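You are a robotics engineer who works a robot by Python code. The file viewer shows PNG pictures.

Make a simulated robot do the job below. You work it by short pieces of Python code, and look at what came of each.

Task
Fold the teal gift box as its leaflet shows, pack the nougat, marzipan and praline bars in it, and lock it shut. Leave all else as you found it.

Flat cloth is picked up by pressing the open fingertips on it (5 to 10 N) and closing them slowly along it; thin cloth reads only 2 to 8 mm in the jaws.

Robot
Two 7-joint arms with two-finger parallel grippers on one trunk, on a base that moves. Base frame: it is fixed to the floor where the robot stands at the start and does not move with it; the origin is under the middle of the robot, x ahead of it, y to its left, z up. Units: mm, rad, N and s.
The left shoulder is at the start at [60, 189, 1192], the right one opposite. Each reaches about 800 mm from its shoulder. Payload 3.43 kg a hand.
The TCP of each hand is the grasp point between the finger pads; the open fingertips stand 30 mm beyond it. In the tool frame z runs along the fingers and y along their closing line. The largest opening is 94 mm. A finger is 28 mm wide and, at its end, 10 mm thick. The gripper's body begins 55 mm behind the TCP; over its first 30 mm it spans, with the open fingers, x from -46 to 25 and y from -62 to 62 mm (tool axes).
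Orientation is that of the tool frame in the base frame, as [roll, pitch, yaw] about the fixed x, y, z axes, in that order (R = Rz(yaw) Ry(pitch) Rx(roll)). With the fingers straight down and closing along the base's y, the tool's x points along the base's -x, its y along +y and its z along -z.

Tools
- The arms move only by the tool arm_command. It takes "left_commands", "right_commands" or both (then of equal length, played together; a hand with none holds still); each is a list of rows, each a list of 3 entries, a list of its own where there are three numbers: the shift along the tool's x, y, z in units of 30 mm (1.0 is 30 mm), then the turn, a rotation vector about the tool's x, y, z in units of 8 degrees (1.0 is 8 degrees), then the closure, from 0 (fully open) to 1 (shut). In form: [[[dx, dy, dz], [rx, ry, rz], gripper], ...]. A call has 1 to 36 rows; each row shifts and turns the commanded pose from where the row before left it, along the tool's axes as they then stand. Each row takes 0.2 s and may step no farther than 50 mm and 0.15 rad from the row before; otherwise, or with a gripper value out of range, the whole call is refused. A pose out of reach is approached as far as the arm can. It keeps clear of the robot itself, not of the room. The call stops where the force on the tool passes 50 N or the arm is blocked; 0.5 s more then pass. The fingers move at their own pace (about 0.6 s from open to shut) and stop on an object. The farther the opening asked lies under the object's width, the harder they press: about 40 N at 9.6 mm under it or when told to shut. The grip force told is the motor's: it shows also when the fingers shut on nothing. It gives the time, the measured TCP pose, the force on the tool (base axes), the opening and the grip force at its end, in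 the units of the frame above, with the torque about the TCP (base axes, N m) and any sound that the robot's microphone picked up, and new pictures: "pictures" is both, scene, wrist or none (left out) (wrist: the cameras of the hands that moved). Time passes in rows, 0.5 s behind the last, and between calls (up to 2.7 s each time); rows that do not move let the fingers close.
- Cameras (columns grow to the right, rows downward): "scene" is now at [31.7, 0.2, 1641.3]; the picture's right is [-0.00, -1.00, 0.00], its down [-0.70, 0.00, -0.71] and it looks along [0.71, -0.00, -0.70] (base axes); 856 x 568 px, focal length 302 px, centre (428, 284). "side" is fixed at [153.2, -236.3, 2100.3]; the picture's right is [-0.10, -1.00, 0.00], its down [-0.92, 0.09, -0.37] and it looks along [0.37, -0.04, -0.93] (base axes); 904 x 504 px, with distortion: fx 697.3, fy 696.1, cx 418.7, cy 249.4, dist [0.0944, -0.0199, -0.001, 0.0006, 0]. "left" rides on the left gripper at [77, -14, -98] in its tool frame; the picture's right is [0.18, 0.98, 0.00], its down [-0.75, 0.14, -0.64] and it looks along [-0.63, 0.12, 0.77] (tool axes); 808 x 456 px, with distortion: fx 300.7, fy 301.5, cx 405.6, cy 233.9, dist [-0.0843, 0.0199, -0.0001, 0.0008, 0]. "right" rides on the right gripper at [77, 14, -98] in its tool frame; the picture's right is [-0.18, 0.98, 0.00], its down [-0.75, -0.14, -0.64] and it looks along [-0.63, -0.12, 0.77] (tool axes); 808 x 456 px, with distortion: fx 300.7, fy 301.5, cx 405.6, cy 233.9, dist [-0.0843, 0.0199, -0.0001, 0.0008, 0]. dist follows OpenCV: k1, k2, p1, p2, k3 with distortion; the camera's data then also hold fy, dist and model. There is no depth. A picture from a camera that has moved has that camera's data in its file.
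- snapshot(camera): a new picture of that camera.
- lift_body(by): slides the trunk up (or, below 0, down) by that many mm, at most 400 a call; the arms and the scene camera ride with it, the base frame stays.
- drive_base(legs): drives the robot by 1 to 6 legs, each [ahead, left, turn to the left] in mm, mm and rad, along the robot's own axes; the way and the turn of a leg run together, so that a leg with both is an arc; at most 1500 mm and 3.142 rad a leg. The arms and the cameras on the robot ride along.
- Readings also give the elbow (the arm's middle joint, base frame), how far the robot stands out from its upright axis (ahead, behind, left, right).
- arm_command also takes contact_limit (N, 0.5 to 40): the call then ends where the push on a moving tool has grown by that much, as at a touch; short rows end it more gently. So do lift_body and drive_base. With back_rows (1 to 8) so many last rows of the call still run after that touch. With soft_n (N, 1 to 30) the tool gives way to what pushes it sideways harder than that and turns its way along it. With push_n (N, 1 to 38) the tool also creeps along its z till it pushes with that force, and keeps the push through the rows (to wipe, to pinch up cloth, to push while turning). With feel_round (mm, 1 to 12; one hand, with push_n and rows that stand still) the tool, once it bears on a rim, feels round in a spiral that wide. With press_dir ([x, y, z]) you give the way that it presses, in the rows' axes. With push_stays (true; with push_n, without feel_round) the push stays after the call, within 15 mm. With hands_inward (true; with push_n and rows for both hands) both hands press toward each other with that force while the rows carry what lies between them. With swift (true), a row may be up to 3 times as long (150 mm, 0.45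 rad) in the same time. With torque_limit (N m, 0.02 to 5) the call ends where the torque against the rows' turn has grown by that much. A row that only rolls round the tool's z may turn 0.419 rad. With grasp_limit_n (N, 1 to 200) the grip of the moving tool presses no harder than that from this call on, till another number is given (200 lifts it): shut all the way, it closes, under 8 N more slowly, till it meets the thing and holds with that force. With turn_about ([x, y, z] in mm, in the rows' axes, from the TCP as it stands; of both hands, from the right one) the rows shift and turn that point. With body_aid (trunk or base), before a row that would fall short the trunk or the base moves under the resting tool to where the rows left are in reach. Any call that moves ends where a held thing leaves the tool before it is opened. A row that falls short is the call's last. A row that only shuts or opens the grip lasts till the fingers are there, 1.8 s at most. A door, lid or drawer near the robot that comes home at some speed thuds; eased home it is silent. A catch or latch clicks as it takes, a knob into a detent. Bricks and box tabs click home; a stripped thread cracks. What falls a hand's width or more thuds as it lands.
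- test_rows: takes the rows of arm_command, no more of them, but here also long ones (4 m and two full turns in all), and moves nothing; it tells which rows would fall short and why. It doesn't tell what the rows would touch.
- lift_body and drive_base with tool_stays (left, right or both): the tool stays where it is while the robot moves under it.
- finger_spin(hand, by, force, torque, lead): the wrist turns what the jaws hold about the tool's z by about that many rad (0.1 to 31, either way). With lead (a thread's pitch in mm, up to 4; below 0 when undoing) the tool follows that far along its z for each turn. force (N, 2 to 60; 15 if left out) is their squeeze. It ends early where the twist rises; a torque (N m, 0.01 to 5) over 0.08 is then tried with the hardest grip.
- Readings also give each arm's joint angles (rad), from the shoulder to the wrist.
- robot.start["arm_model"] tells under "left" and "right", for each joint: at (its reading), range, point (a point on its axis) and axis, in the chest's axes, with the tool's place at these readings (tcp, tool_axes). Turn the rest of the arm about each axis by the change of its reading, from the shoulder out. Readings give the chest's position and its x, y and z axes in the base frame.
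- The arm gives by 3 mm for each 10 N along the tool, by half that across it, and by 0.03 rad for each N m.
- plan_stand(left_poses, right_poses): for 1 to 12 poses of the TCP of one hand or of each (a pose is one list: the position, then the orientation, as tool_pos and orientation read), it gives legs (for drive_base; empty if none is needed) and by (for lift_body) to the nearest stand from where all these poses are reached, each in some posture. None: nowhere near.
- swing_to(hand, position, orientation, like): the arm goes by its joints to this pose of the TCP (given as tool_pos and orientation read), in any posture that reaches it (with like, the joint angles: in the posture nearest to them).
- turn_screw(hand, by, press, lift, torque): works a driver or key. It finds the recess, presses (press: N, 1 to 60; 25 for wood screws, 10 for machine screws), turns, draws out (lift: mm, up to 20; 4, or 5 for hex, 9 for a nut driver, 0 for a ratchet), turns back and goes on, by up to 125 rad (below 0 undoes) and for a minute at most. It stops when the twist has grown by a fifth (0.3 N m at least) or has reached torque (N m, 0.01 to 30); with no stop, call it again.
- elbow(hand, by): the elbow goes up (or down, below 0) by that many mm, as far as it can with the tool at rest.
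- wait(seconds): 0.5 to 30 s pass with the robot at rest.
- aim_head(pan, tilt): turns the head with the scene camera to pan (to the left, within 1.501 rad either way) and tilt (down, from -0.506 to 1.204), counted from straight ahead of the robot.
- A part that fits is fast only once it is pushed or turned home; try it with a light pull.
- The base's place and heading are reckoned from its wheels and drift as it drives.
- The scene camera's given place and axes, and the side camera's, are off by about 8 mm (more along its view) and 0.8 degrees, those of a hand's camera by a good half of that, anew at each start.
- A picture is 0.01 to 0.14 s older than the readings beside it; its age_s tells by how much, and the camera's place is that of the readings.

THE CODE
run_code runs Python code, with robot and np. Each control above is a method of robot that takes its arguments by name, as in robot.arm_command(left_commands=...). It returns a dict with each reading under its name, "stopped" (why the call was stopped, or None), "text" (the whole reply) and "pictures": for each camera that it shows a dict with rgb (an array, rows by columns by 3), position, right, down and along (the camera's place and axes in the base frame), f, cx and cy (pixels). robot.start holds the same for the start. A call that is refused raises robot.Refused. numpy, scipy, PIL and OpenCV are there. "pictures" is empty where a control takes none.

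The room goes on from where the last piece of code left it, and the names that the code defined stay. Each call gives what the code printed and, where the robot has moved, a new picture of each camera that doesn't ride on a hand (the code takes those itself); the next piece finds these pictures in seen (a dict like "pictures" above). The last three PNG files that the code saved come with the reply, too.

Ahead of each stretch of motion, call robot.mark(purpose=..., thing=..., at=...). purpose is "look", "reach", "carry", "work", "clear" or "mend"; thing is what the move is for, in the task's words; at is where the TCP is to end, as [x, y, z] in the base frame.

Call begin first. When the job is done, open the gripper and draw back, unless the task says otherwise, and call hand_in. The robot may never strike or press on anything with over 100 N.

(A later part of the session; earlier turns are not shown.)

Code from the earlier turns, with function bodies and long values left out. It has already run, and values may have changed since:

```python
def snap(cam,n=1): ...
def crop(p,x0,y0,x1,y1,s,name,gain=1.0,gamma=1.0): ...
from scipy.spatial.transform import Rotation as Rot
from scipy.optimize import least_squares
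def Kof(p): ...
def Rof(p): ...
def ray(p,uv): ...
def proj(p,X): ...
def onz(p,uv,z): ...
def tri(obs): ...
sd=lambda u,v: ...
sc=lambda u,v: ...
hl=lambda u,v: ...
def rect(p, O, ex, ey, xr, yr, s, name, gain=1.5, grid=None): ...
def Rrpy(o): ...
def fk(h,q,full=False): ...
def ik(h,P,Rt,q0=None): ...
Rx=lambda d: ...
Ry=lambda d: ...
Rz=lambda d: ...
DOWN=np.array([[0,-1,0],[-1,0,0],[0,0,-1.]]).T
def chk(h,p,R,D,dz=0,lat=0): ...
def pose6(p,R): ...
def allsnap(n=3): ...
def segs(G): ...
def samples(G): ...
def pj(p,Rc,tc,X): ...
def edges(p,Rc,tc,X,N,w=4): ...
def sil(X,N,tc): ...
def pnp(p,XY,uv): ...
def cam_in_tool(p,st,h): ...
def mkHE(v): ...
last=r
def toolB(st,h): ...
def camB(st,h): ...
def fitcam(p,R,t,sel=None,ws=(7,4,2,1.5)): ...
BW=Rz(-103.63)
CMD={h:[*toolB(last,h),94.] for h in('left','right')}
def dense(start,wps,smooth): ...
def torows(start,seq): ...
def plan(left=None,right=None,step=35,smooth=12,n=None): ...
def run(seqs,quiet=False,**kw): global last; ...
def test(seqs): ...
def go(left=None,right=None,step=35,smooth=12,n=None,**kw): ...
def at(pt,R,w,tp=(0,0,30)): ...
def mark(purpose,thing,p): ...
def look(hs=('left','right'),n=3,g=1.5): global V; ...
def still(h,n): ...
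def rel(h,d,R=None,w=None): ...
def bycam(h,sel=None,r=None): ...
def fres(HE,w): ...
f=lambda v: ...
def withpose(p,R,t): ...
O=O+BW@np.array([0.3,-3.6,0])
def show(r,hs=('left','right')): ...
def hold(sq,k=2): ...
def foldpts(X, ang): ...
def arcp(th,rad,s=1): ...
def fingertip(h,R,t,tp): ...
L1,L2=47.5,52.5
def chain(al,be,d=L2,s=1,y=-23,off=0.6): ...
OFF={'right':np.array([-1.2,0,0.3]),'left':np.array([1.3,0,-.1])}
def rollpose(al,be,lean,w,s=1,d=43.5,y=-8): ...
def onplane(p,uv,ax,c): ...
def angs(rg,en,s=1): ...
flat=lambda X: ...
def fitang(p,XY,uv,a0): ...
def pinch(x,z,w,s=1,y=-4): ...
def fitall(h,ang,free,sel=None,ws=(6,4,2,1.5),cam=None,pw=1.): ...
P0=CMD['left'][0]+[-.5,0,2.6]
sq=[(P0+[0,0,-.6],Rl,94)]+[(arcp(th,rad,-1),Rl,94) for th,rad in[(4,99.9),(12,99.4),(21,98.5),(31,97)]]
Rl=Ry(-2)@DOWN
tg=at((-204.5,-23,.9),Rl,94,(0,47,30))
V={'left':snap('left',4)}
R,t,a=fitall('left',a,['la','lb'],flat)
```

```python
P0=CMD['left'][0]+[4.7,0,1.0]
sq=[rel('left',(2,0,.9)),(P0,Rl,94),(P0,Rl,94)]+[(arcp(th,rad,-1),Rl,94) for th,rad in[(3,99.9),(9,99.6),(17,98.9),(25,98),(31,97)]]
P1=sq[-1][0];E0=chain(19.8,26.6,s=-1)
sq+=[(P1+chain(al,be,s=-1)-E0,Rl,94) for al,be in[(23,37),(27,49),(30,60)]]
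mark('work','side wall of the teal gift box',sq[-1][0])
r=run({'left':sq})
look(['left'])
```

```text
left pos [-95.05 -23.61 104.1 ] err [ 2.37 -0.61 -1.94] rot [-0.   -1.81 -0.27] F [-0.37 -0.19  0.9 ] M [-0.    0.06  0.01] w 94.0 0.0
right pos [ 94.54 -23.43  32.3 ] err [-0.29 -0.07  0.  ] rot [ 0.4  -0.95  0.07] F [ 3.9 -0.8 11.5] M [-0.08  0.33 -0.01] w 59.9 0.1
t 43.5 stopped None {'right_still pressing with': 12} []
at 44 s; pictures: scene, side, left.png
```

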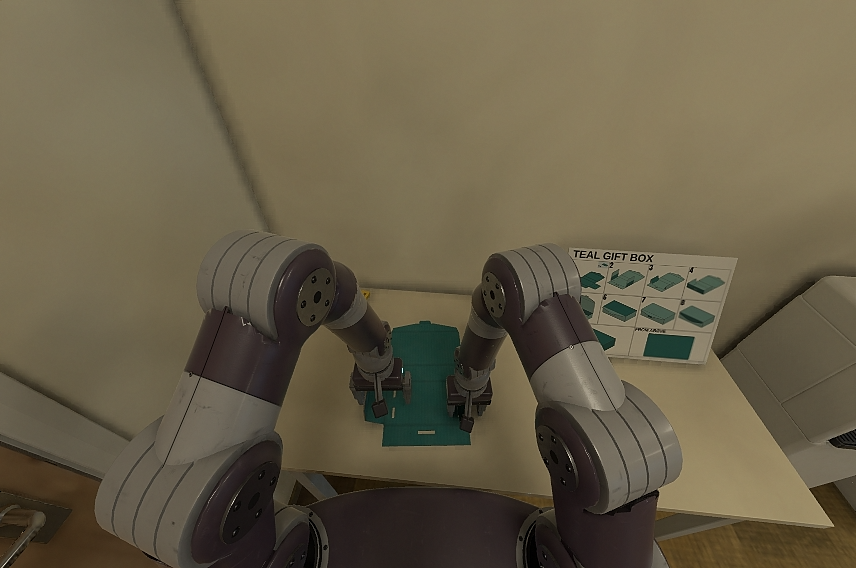

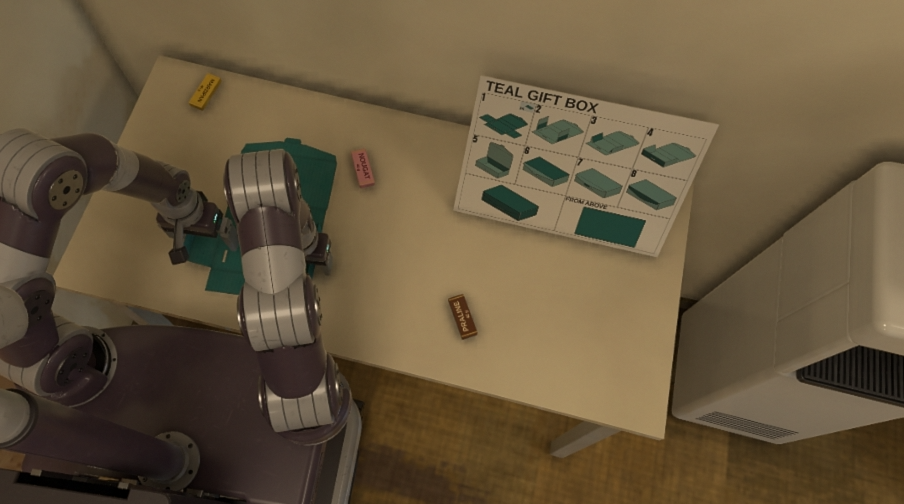

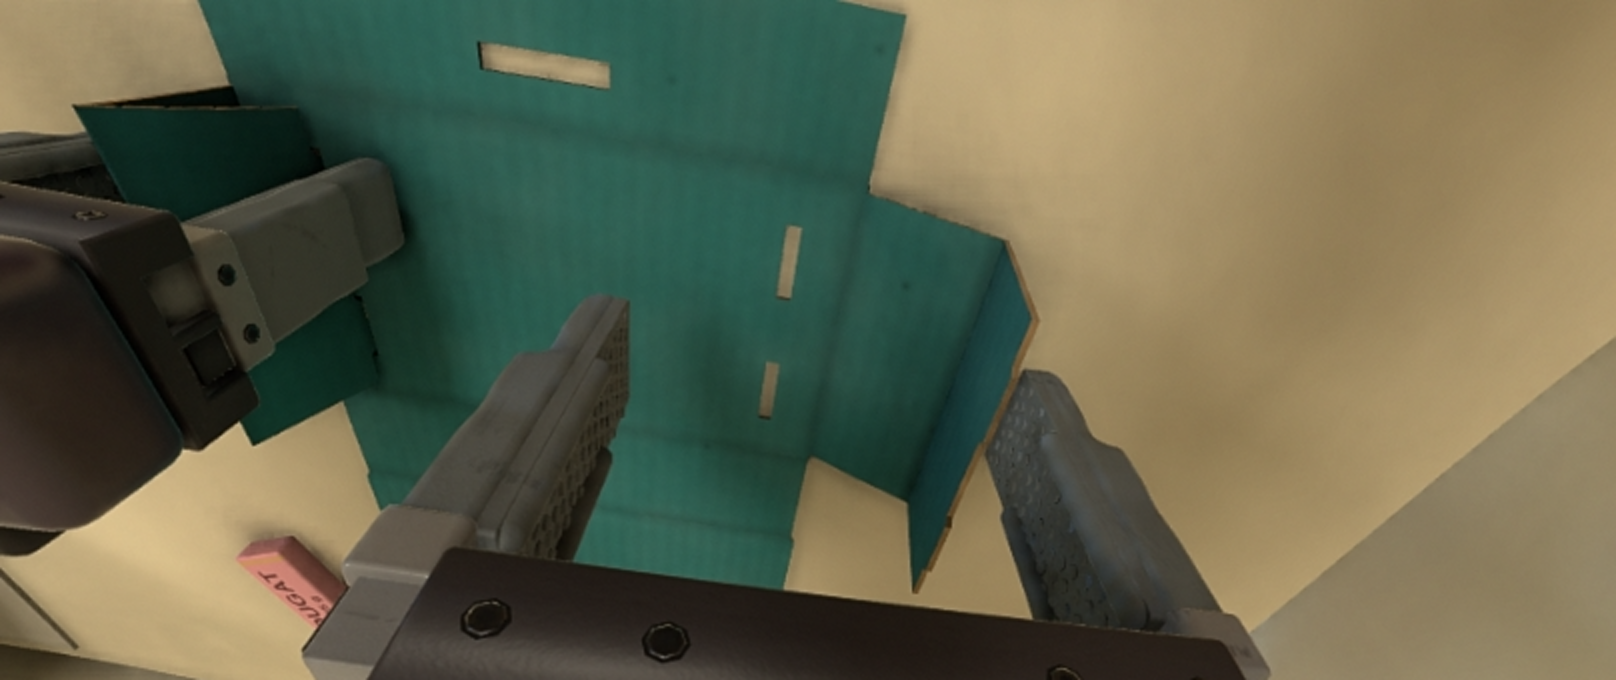

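```python
R,t,a=fitall('left',dict(la=30,lb=61),['la','lb'],flat);print(foldpts([-202,0,0],a),fingertip('left',R,t,(0,47,30)))
tg=at((-198,-8,50),DOWN,44,(0,-32,30))
mark('work','side wall of the teal gift box',tg[0])
r=go(left=[rel('left',(-45,4,-8),DOWN,85),at((-175,-10,62),DOWN,44,(0,-32,30)),tg],step=30,smooth=6)
look(['left'])
R,t,a=fitall('left',dict(la=12,lb=29),['la','lb'],flat,ws=(9,6,4,2));print(foldpts([-202,0,0],a),fingertip('left',R,t,(0,-32,30)))
```

```text
left 118 0.21 {'la': 27.3, 'lb': 66.8} tcp by cam [-95.63 -24.91 103.57] origin [0.46 2.03 0.61] [0.18 0.   0.25]
[[-141.05    0.     74.82]] [-141.65  -24.59   72.09]
left pos [-226.51   -9.8    77.5 ] err [ 3.49 -1.8  -2.5 ] rot [ 0.    0.09 -0.27] F [-0.82  0.83 -0.6 ] M [-0.03 -0.01 -0.06] w 43.8 0.0
right pos [ 94.42 -23.36  32.3 ] err [-0.41  0.    0.  ] rot [ 0.4  -0.95  0.07] F [ 2.69 -0.48 11.4 ] M [-0.08  0.35 -0.02] w 59.9 0.1
t 45.9 stopped None {'right_still pressing with': 12} []
left 85 0.29 {'la': 7.3, 'lb': 32.8} tcp by cam [-227.65   -9.55   76.04] origin [1.16 0.67 1.63] [ 0.02 -0.04  0.22]
[[-189.63    0.     40.04]] [-195.72   -9.84   45.97]
at 46 s; pictures: scene, side, left.png
```

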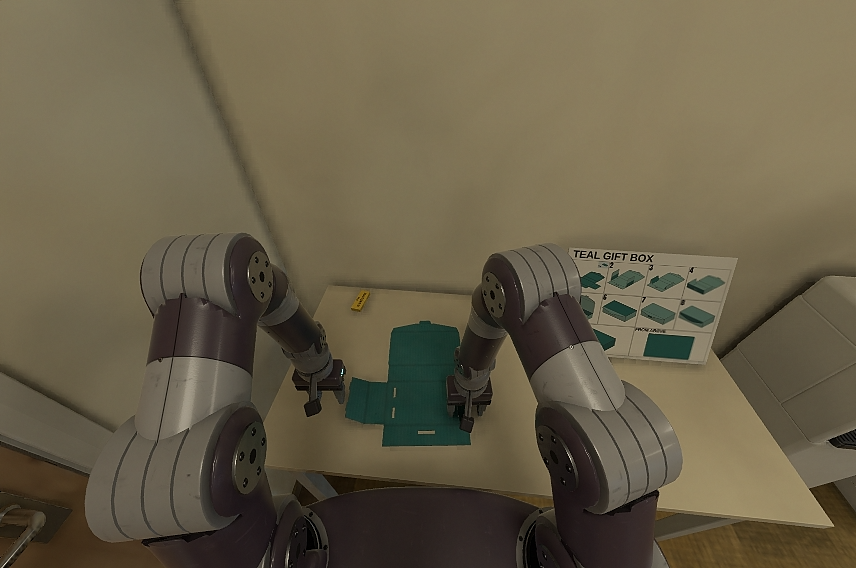

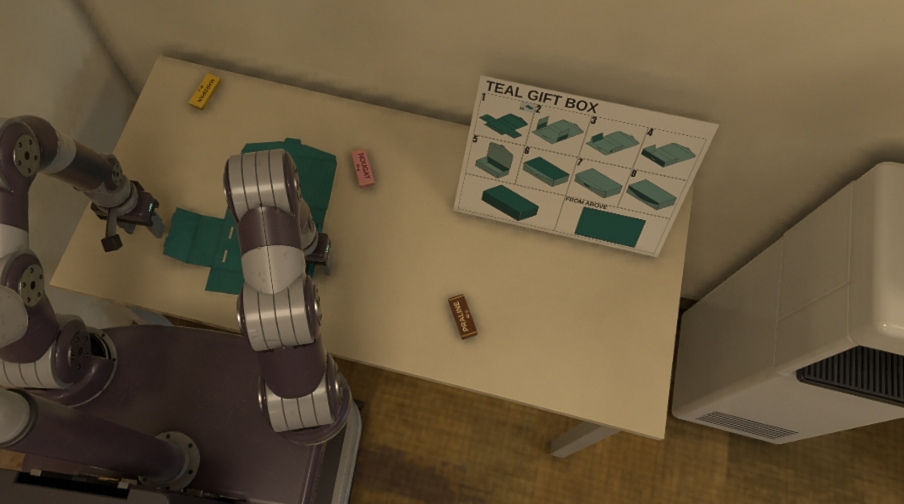

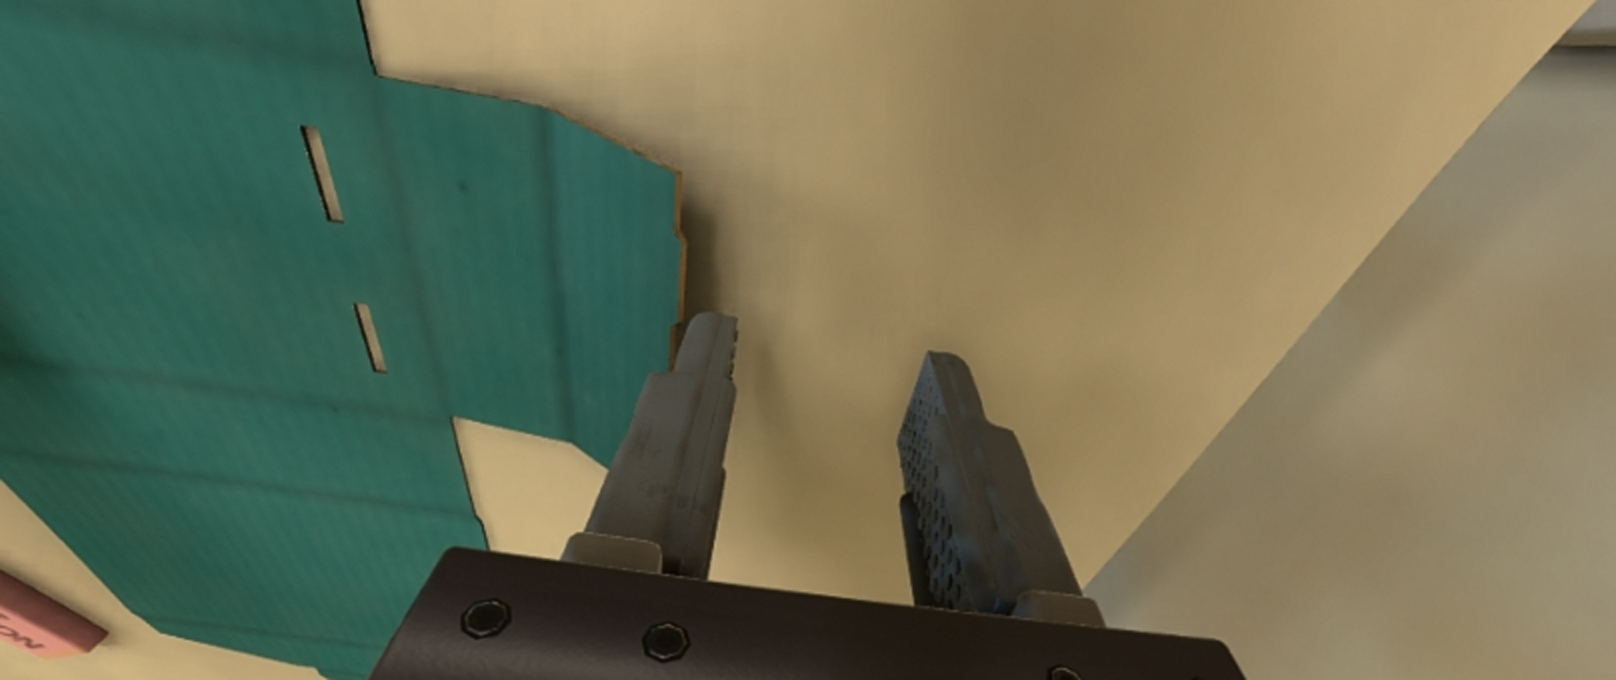

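```python
CMD['left'][0]=fingertip('left',R,t,(0,0,0))
def back(al,be,w,d=38.5):
    if al+be<=90: return at(chain(al,be,L2,-1,-6),DOWN,w,(0,-(w/2+10),30-(L2-d)))
    return at(chain(al,be,d,-1,-5),DOWN,w,(0,-(w/2+10),30))
sq=[at((-193,-7,35),DOWN,44,(0,-32,30)),at((-190.5,-6,26),DOWN,44,(0,-32,30))]+[back(*v) for v in[(11,40,44),(19,52,44),(28,62,44),(40,68,44),(52,75,44),(64,84,44),(74,95,41)]]
sq+=[pinch(*v,s=-1) for v in[(81.4,45,37),(79,35.5,30),(80.7,28.3,23.5),(84,24,18.5)]]
mark('work','side wall of the teal gift box',sq[-1][0])
r=run({'left':sq})
look()
flat=lambda X:(abs(X[:,0])<70)|(abs(X[:,1])>56)
R,t,_=fitall('left',{},[],flat);pl=withpose(V['left'],R,t);w=r['left_gripper_width']
print(fingertip('left',R,t,(0,-w/2,30)),fingertip('left',R,t,(0,w/2,3)))
```

```text
left pos [-93.93   1.46  75.  ] err [-0.68  5.46 21.  ] rot [ 0.23  2.44 -0.04] F [-2.42  0.65  4.4 ] M [ 0.01  0.17 -0.02] w 19.0 1.4
right pos [ 93.49 -21.22  31.3 ] err [-1.34  2.14 -1.  ] rot [ 0.63 -0.84  0.01] F [ 0.8  -0.32  5.  ] M [-0.07  0.11  0.06] w 59.9 0.1
t 49.2 stopped stopped in row 13 (left hand): the force on the tool passed its limit at 52 N (the readings are from after the stop); the commanded pose is now the measured one {'stops so far': '1, the hardest at 52 N'} []
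left 32 0.38 {} tcp by cam [-95.42   1.22  73.78] origin [1.53 0.18 1.28] [ 0.11 -0.04 -0.12]
[-87.22   1.29  43.4 ] [-105.04    1.21   71.2 ]
at 49 s; hardest force stop 52 N; pictures: scene, side, left.png, right.png
```

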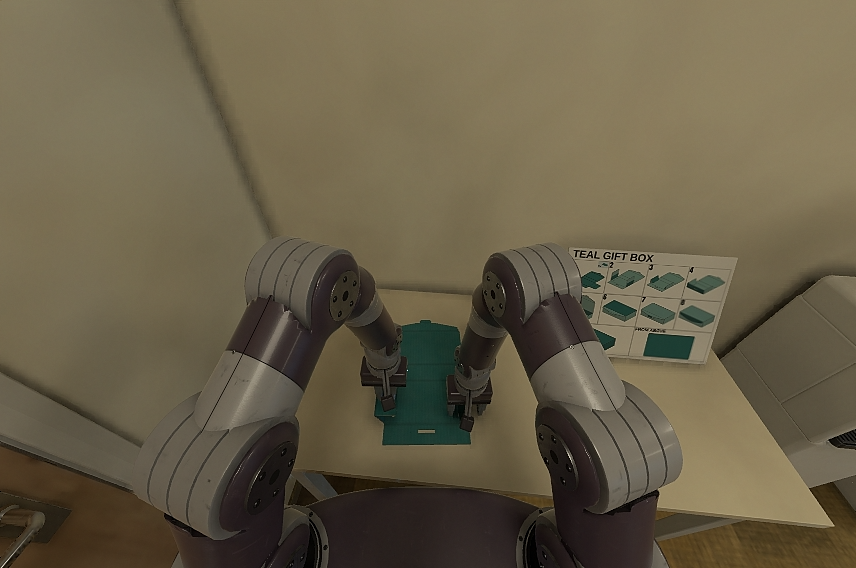

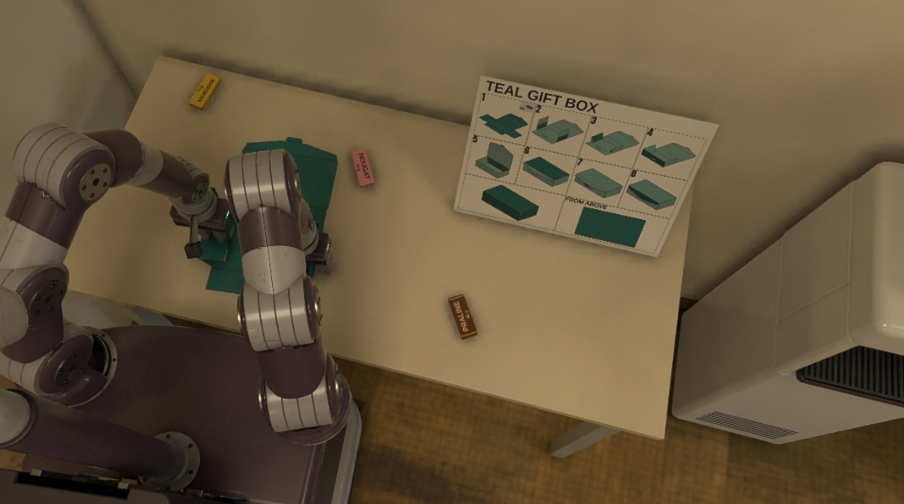

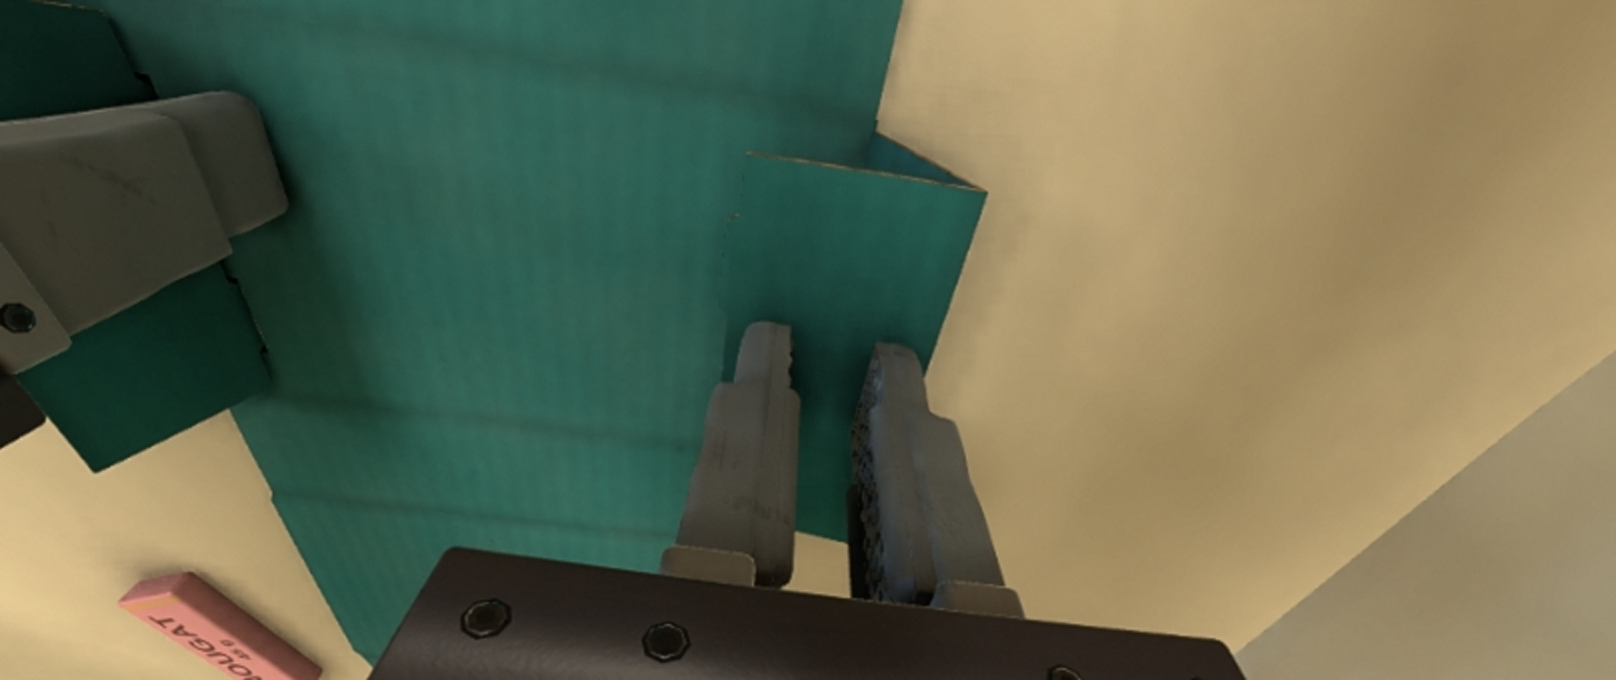

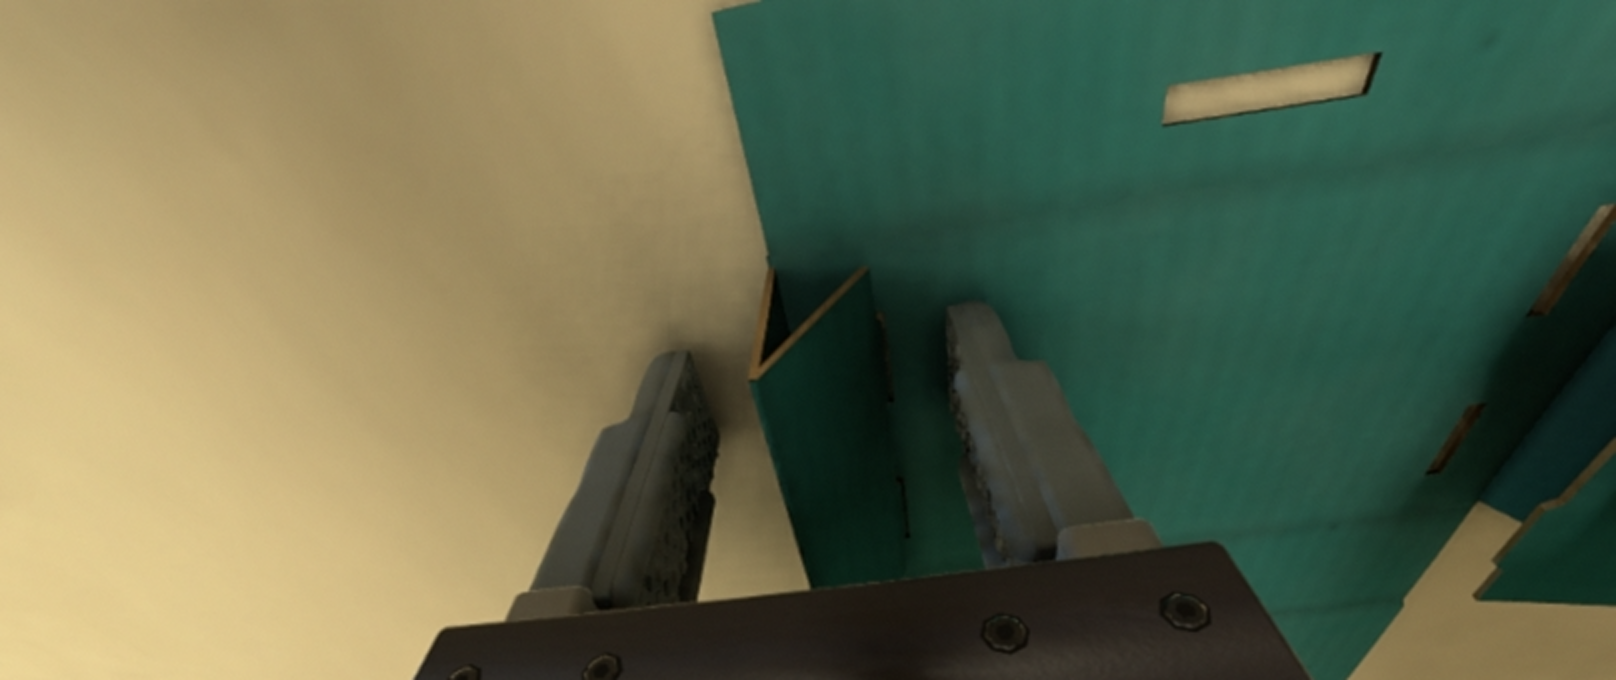

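```python
a=fitang(pl,[(-149.5,-54.1),(-199.4,-51.1)],[(985,191),(748,153)],dict(la=65,lb=115))
R,t,_=fitall('right',{},[],flat)
crop(V['left'],340,40,520,290,4,'l.png',1.8)
```

```text
{'la': 67.3, 'lb': 100.8} res [ 2.23 -8.59 -0.92  0.54]
[[-120.3   -54.1    44.43]
 [ -71.47  -51.1    54.7 ]]
right 39 0.33 {} tcp by cam [ 94.79 -21.35  31.62] origin [-1.28  0.09 -0.42] [ 0.07 -0.07  0.05]
at 49 s; pictures: l.png
```

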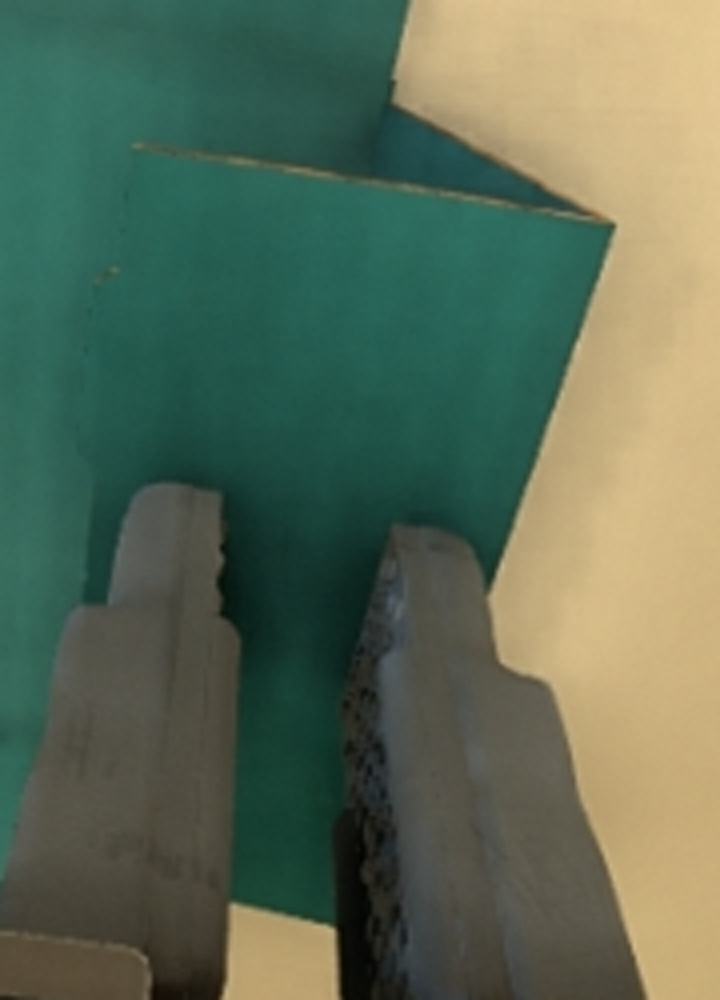

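```python
def fitpts(obs,a0,fixed={},r=None,pw=1.):
    # obs: {hand:[((x,y[,z]),(u,v) in 2x picture),...]} ; blank planar pose + angles + small per-camera errors
    r=r or last;ks=list(a0);hs=list(obs)
    def cams(v):
        Rb=Rz(v[2]);tb=np.array([v[0],v[1],0]);o={}
        for i,h in enumerate(hs):
            R,t=camB(r,h);d=v[3+len(ks)+6*i:9+len(ks)+6*i];t=t-BIAS[h]+d[3:]
            o[h]=(Rb.T@Rot.from_rotvec(np.radians(d[:3])).as_matrix()@R,Rb.T@(t-tb))
        return o
    def f(v):
        a=dict(fixed);a.update(zip(ks,v[3:3+len(ks)]));c=cams(v);out=[]
        for h in hs:
            X=np.array([list(x)+[.6]*(3-len(x)) for x,_ in obs[h]],float)
            out.append((pj(V[h],*c[h],foldpts(X,a))-np.array([hl(*u) for _,u in obs[h]])).ravel())
        return np.r_[np.concatenate(out),pw*v[3+len(ks):]*np.tile([3,3,3,.7,.7,.7],len(hs))]
    s=least_squares(f,np.r_[0,0,0,[a0[k] for k in ks],np.zeros(6*len(hs))]);v=s.x
    a=dict(fixed);a.update(zip(ks,v[3:3+len(ks)]));c=cams(v)
    print('blank',v[:3],{k:round(float(a[k]),1) for k in ks},'res',np.round(s.fun[:-6*len(hs)],1))
    for h in hs: print(h,'tcp in blank',fingertip(h,*c[h],(0,0,0)))
    return v[:3],a,c
BIAS={'left':np.array([1.,0,1.]),'right':np.array([-1.2,0,.5])}
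b,a,c=fitpts({'left':[((-102,-54.1),(878,133)),((-149.5,-54.1),(985,191)),((-199.4,-51.1),(748,153)),((149.5,54.1),(96,472)),((199.4,-51.1),(108,9)),((104,107),(270,497))],
 'right':[((102,-103,1.2),(713,13)),((102,-54.1),(771,268)),((149.5,-54.1),(755,376)),((199.4,-51.1),(865,268)),((-102,54.1),(1480,503)),((-199.4,51.1),(1476,596)),((19.5,-70.1,1.2),(1163,125)),((-19.5,-77.1,1.2),(1383,52))]},dict(la=67,lb=110,ra=90,rb=156))
print(foldpts([(-149.5,0,.6),(-202,0,.6),(149.5,0,.6),(202,0,.6)],a));print(fingertip('left',*c['left'],(0,-9.5,30)),fingertip('left',*c['left'],(0,9.5,30)))
```

```text
blank [ 0.07  2.13 -0.06] {'la': 67.7, 'lb': 121.7, 'ra': 90.8, 'rb': 155.4} res [-0.8 -0.1  0.5  0.6  0.5 -0.4  0.9 -0.1 -1.   0.6 -0.2 -1.1 -0.4 -0.5  0.6 -0.5 -0.1  1.3  0.6 -0.4  0.5 -1.1 -1.   1.1  0.2  0.2 -0.3 -0.4]
left tcp in blank [-94.75  -2.05  73.17]
right tcp in blank [ 94.83 -23.95  31.58]
[[-120.03    0.     44.54]
 [ -68.23    0.     36.02]
 [ 101.36    0.     48.1 ]
 [  80.16    0.      0.07]]
[-86.46  -2.26  42.82] [-105.44   -2.28   43.58]
at 49 s; pictures: none, as the robot has not moved
```

```python
def shiftframe(b):
    global O,BW
    O=O+BW@np.array([b[0],b[1],0]);BW=BW@Rz(b[2])
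    for h in CMD: CMD[h][0]=Rz(-b[2])@(CMD[h][0]-[b[0],b[1],0]);CMD[h][1]=Rz(-b[2])@CMD[h][1]
shiftframe(b)
def sync(h): 
    t,R=toolB(last,h);CMD[h][:2]=t-BIAS[h],R
mark('mend','teal gift box',(95,-23,32))
r=run(still('right',3),push_n=12,push_stays=True)
sync('left')
sq=[pinch(*v,s=-1,y=-3) for v in[(86,47,19),(86,47,33),(86,46,47),(82,41,47),(78,35,44)]]
mark('mend','side wall of the teal gift box',sq[-1][0])
r=run({'left':sq},contact_limit=12)
look(['left'])
```

```text
left pos [-94.    -0.77  75.2 ] err [ 0.  -0.   0.2] rot [0.46 2.1  0.08] F [-2.62  0.63  4.78] M [ 0.02  0.18 -0.06] w 19.0 1.3
right pos [ 93.32 -23.19  31.1 ] err [-1.47  2.22 -1.2 ] rot [ 0.75 -0.72  0.13] F [ 0.55 -1.4   9.56] M [-0.12  0.27  0.05] w 59.8 0.1
t 50.1 stopped None {'right_still pressing with': 12, 'stops so far': '1, the hardest at 52 N'} []
left pos [-100.69   -4.56   63.8 ] err [-0.69 -1.56 -1.2 ] rot [-0.29 -0.03  0.07] F [-1.57  0.54  1.2 ] M [-0.01  0.08 -0.01] w 43.9 0.7
right pos [ 93.32 -23.19  31.  ] err [ 0.   0.  -0.1] rot [ 0.63 -0.72  0.13] F [ 2.08 -0.93 11.7 ] M [-0.12  0.36  0.07] w 60.2 0.0
t 51.8 stopped None {'right_still pressing with': 12, 'stops so far': '1, the hardest at 52 N'} []
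at 52 s; pictures: scene, side, left.png
```

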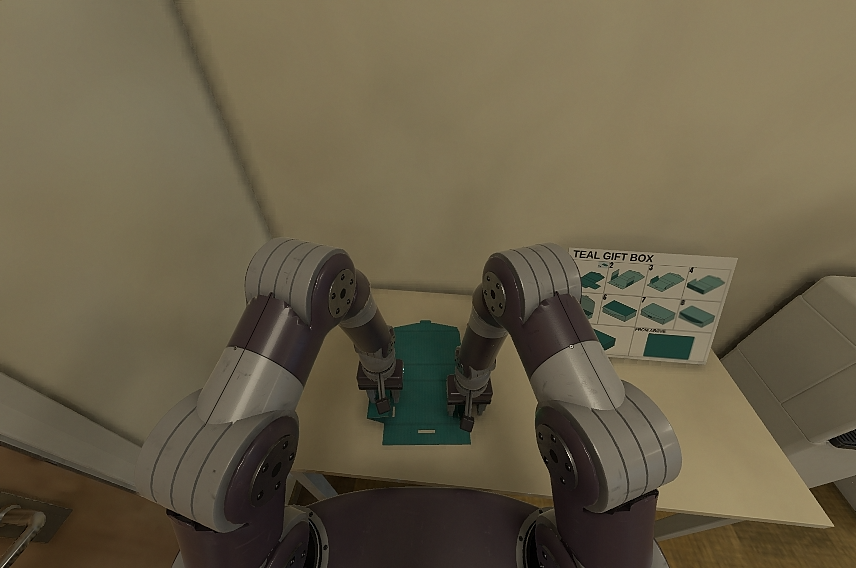

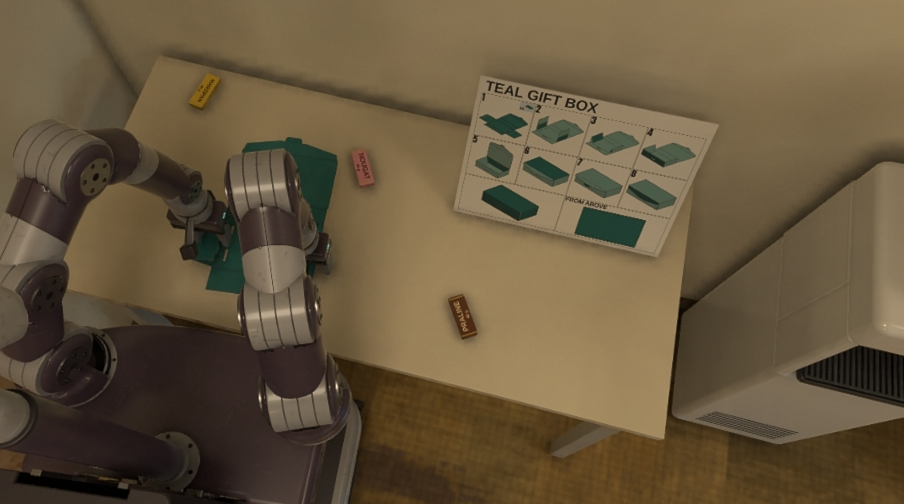

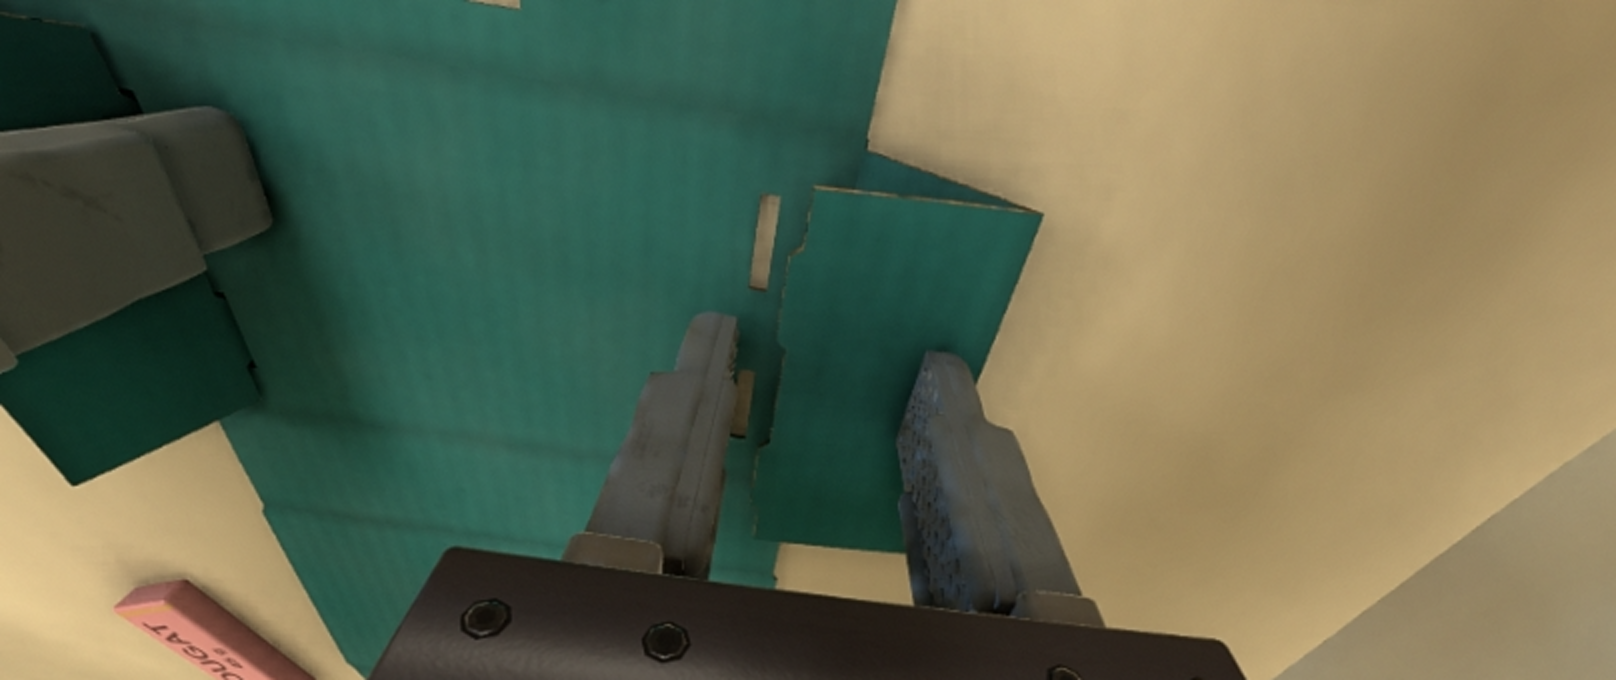

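```python
b,a,c=fitpts({'left':[((-102,-54.1),(869,151)),((-149.5,-54.1),(1041,212)),((-199.4,-51.1),(815,187)),((-199.4,51.1),(755,540)),((149.5,54.1),(74,485)),((199.4,-51.1),(88,28)),((104,107),(261,511)),((-78.4,-39.2),(761,195)),((-83.3,-13.1),(767,291))]},dict(la=47,lb=130),dict(ra=90.8,rb=155.4))
print(foldpts([(-149.5,0,.6),(-202,0,.6)],a));print(fingertip('left',*c['left'],(0,-22,30)),fingertip('left',*c['left'],(0,22,30)))
```

```text
blank [-1.17 -1.12  0.34] {'la': 37.9, 'lb': 136.2} res [-1.8 -0.3  0.7  0.7  0.1  0.2 -0.5 -0.1  0.9  0.9 -0.7 -0.  -0.1 -1.5  1.  -0.6  0.5  0.3]
left tcp in blank [-100.48   -4.2    62.17]
[[-139.49    0.     29.76]
 [ -87.27    0.     35.15]]
[-78.45  -4.86  32.2 ] [-122.45   -4.65   32.15]
at 52 s; pictures: none, as the robot has not moved
```

```python
CMD['left'][0]=np.array([-100.8,-4.3,62.4])
sq=plan(left=[pinch(84,50,46,-1),pinch(96,88,52,-1),pinch(150,88,56,-1),at((-142,-4,66),DOWN,56,(0,-38,30))],step=26,smooth=6)['left']
sq+=[back(*v) for v in[(35,70,56),(43,77,56),(52,86,56),(60,98,56),(66,110,56)]]
mark('mend','side wall of the teal gift box',(-118,-4,63))
r=run({'left':sq})
look(['left']);crop(V['left'],0,0,808,340,2,'l0.png',1.5)
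```

```text
left pos [-121.07   -5.41   78.2 ] err [-0.11 -0.41  0.92] rot [-0.34 -0.32 -0.1 ] F [-0.05 -0.63  0.3 ] M [ 0.01 -0.01  0.  ] w 55.2 0.0
right pos [ 93.23 -23.21  31.  ] err [-0.1  -0.02 -0.1 ] rot [ 0.75 -0.66  0.13] F [ 2.3  -0.57 11.8 ] M [-0.18  0.35  0.05] w 60.2 0.1
t 55.4 stopped None {'right_still pressing with': 12, 'stops so far': '1, the hardest at 52 N'} []
at 55 s; pictures: scene, side, left.png, l0.png
```

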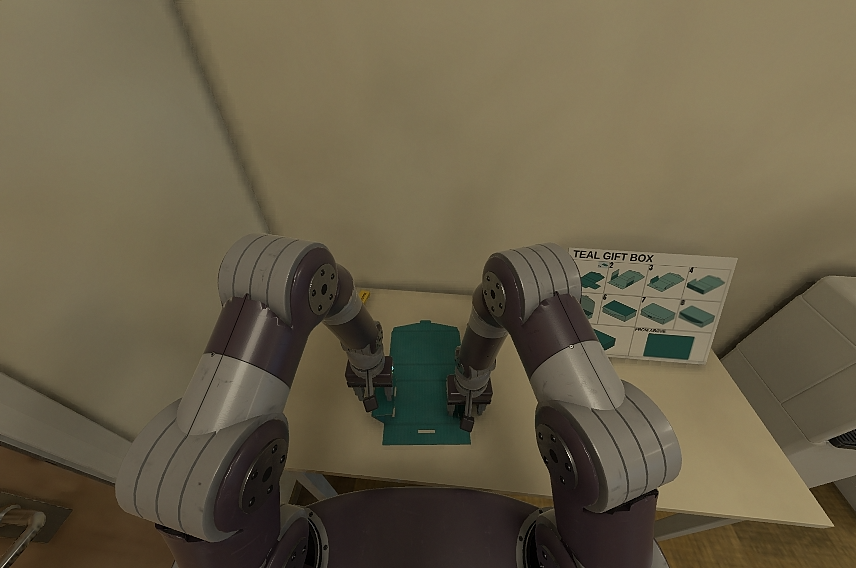

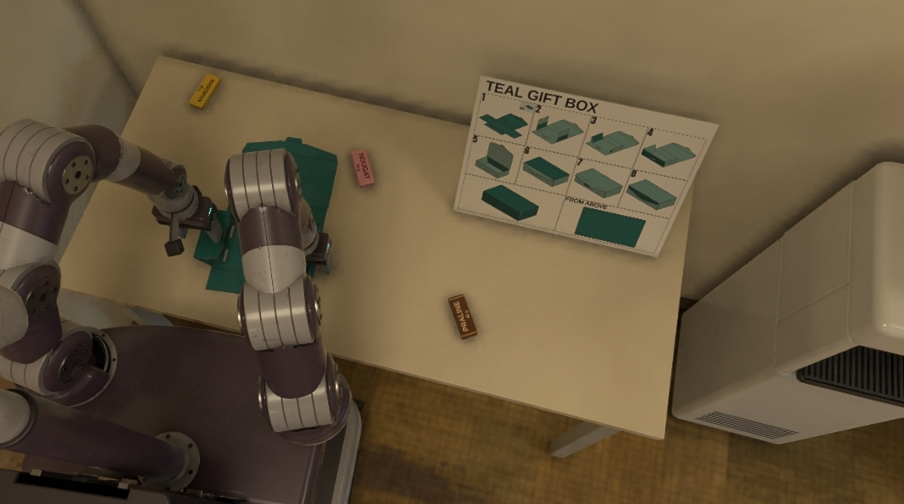

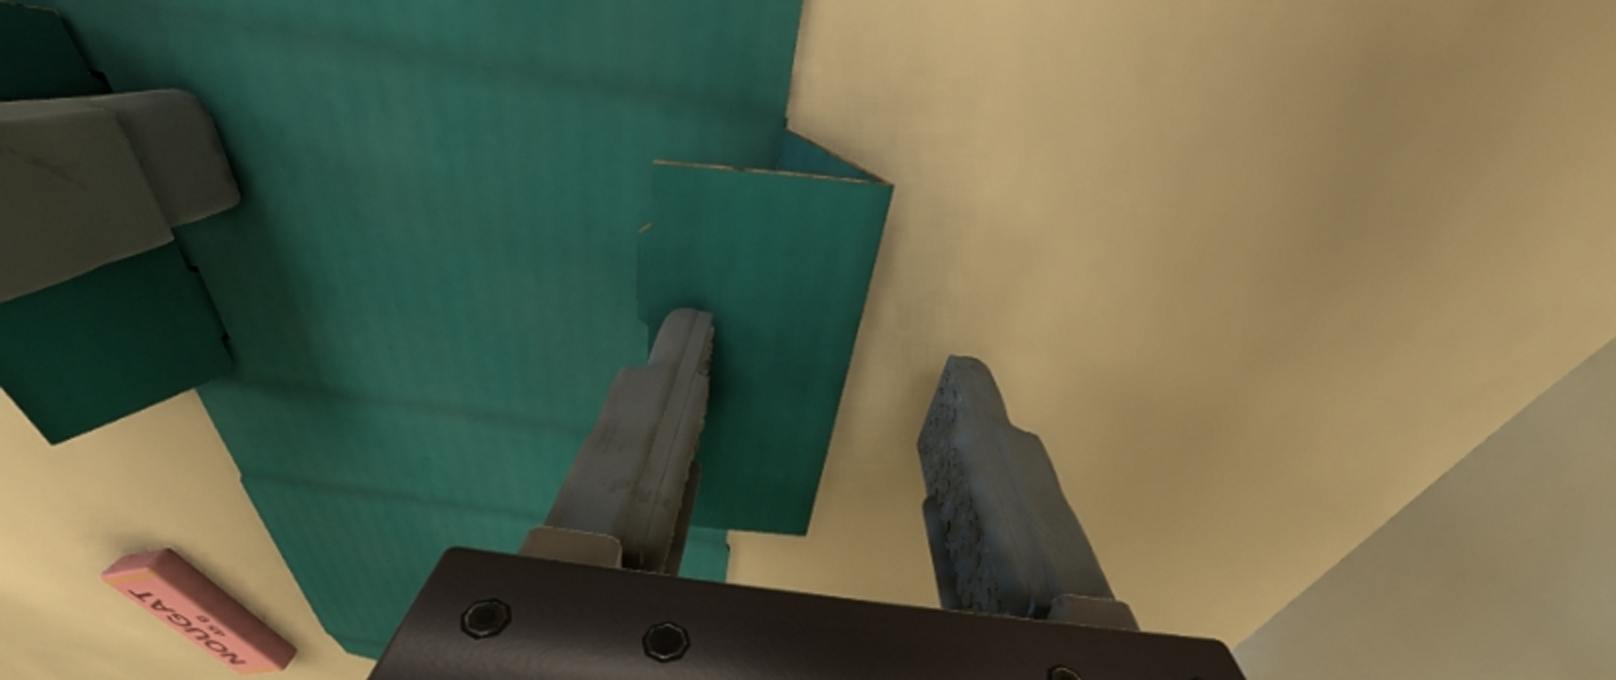

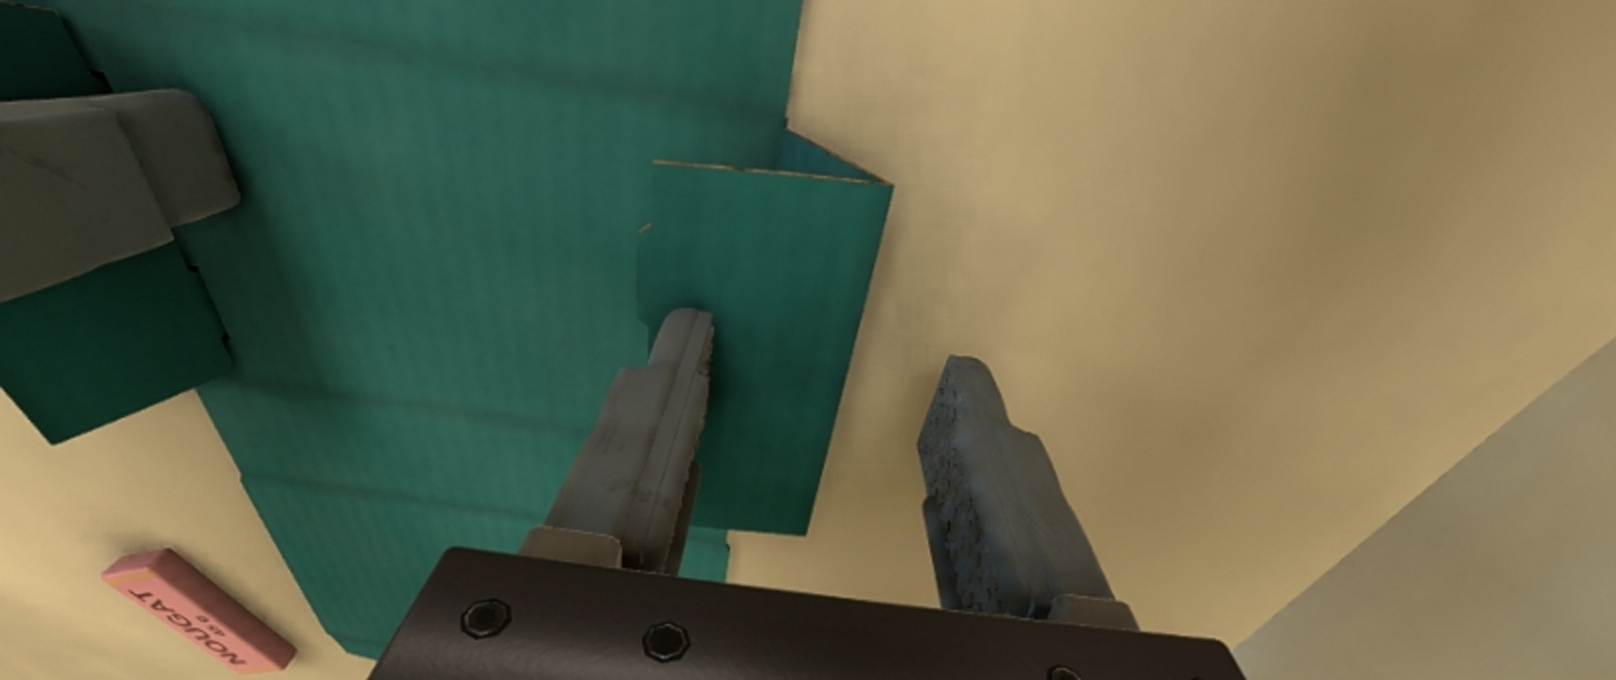

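```python
b,a,c=fitpts({'left':[((-102,-54.1),(788,130)),((-149.5,-54.1),(892,183)),((-149.5,54.1),(806,535)),((-199.4,-51.1),(654,161)),((149.5,54.1),(52,444)),((199.4,-51.1),(57,9)),((104,107),(239,480))]},dict(la=66,lb=110),dict(ra=90.8,rb=155.4))
print(foldpts([(-149.5,0,.6),(-202,0,.6)],a));print(fingertip('left',*c['left'],(0,-28,30)))
sq=[pinch(*v,s=-1) for v in[(89,40,56),(85.5,32,56)]]
mark('work','side wall of the teal gift box',pinch(90.3,22.5,12.1,-1)[0])
r=run({'left':sq},contact_limit=12)
if not r['stopped']:
    r=run({'left':[pinch(*v,s=-1) for v in[(83,29,46),(82,27,37),(82,25.5,29),(83,24,23),(84,23.3,18.5)]]},contact_limit=12)
look(['left'])
```

```text
blank [-1.67 -1.05  0.01] {'la': 58.9, 'lb': 113.7} res [-0.2 -0.8  0.5  0.3 -0.5  0.7  0.   0.   0.9  0.6 -0.5  0.3 -0.5 -1.6]
left tcp in blank [-120.69   -5.3    76.74]
[[-126.5     0.     41.29]
 [ -74.43    0.     48.03]]
[-92.61  -5.82  46.82]
left pos [-111.94   -4.01   63.6 ] err [ 1.56 -0.01  1.6 ] rot [-0.23 -0.21 -0.1 ] F [1.   0.55 1.1 ] M [-0.   -0.03  0.02] w 55.2 0.1
right pos [ 93.23 -23.21  31.  ] err [-0.1  -0.02 -0.1 ] rot [ 0.75 -0.66  0.13] F [ 1.72 -1.13 12.7 ] M [-0.17  0.38  0.03] w 60.2 0.0
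t 56.5 stopped None {'right_still pressing with': 12, 'stops so far': '1, the hardest at 52 N'} []
left pos [-108.17   -2.16   62.  ] err [-14.92   1.84   8.7 ] rot [-0.34 -0.21  0.02] F [-0.22  0.05 -0.5 ] M [ 0.04 -0.    0.04] w 37.5 0.1
right pos [ 93.42 -23.16  31.  ] err [ 0.1   0.02 -0.1 ] rot [ 0.75 -0.66  0.13] F [ 0.45 -1.85 12.3 ] M [-0.15  0.47  0.05] w 60.2 0.0
t 57.6 stopped stopped in row 2 (left hand): the force on the tool changed by as much as was asked; the commanded pose now lies on the row's line, as far along as the tool got {'right_still pressing with': 12, 'stops so far': '1, the hardest at 52 N'} []
at 58 s; pictures: scene, side, left.png
```

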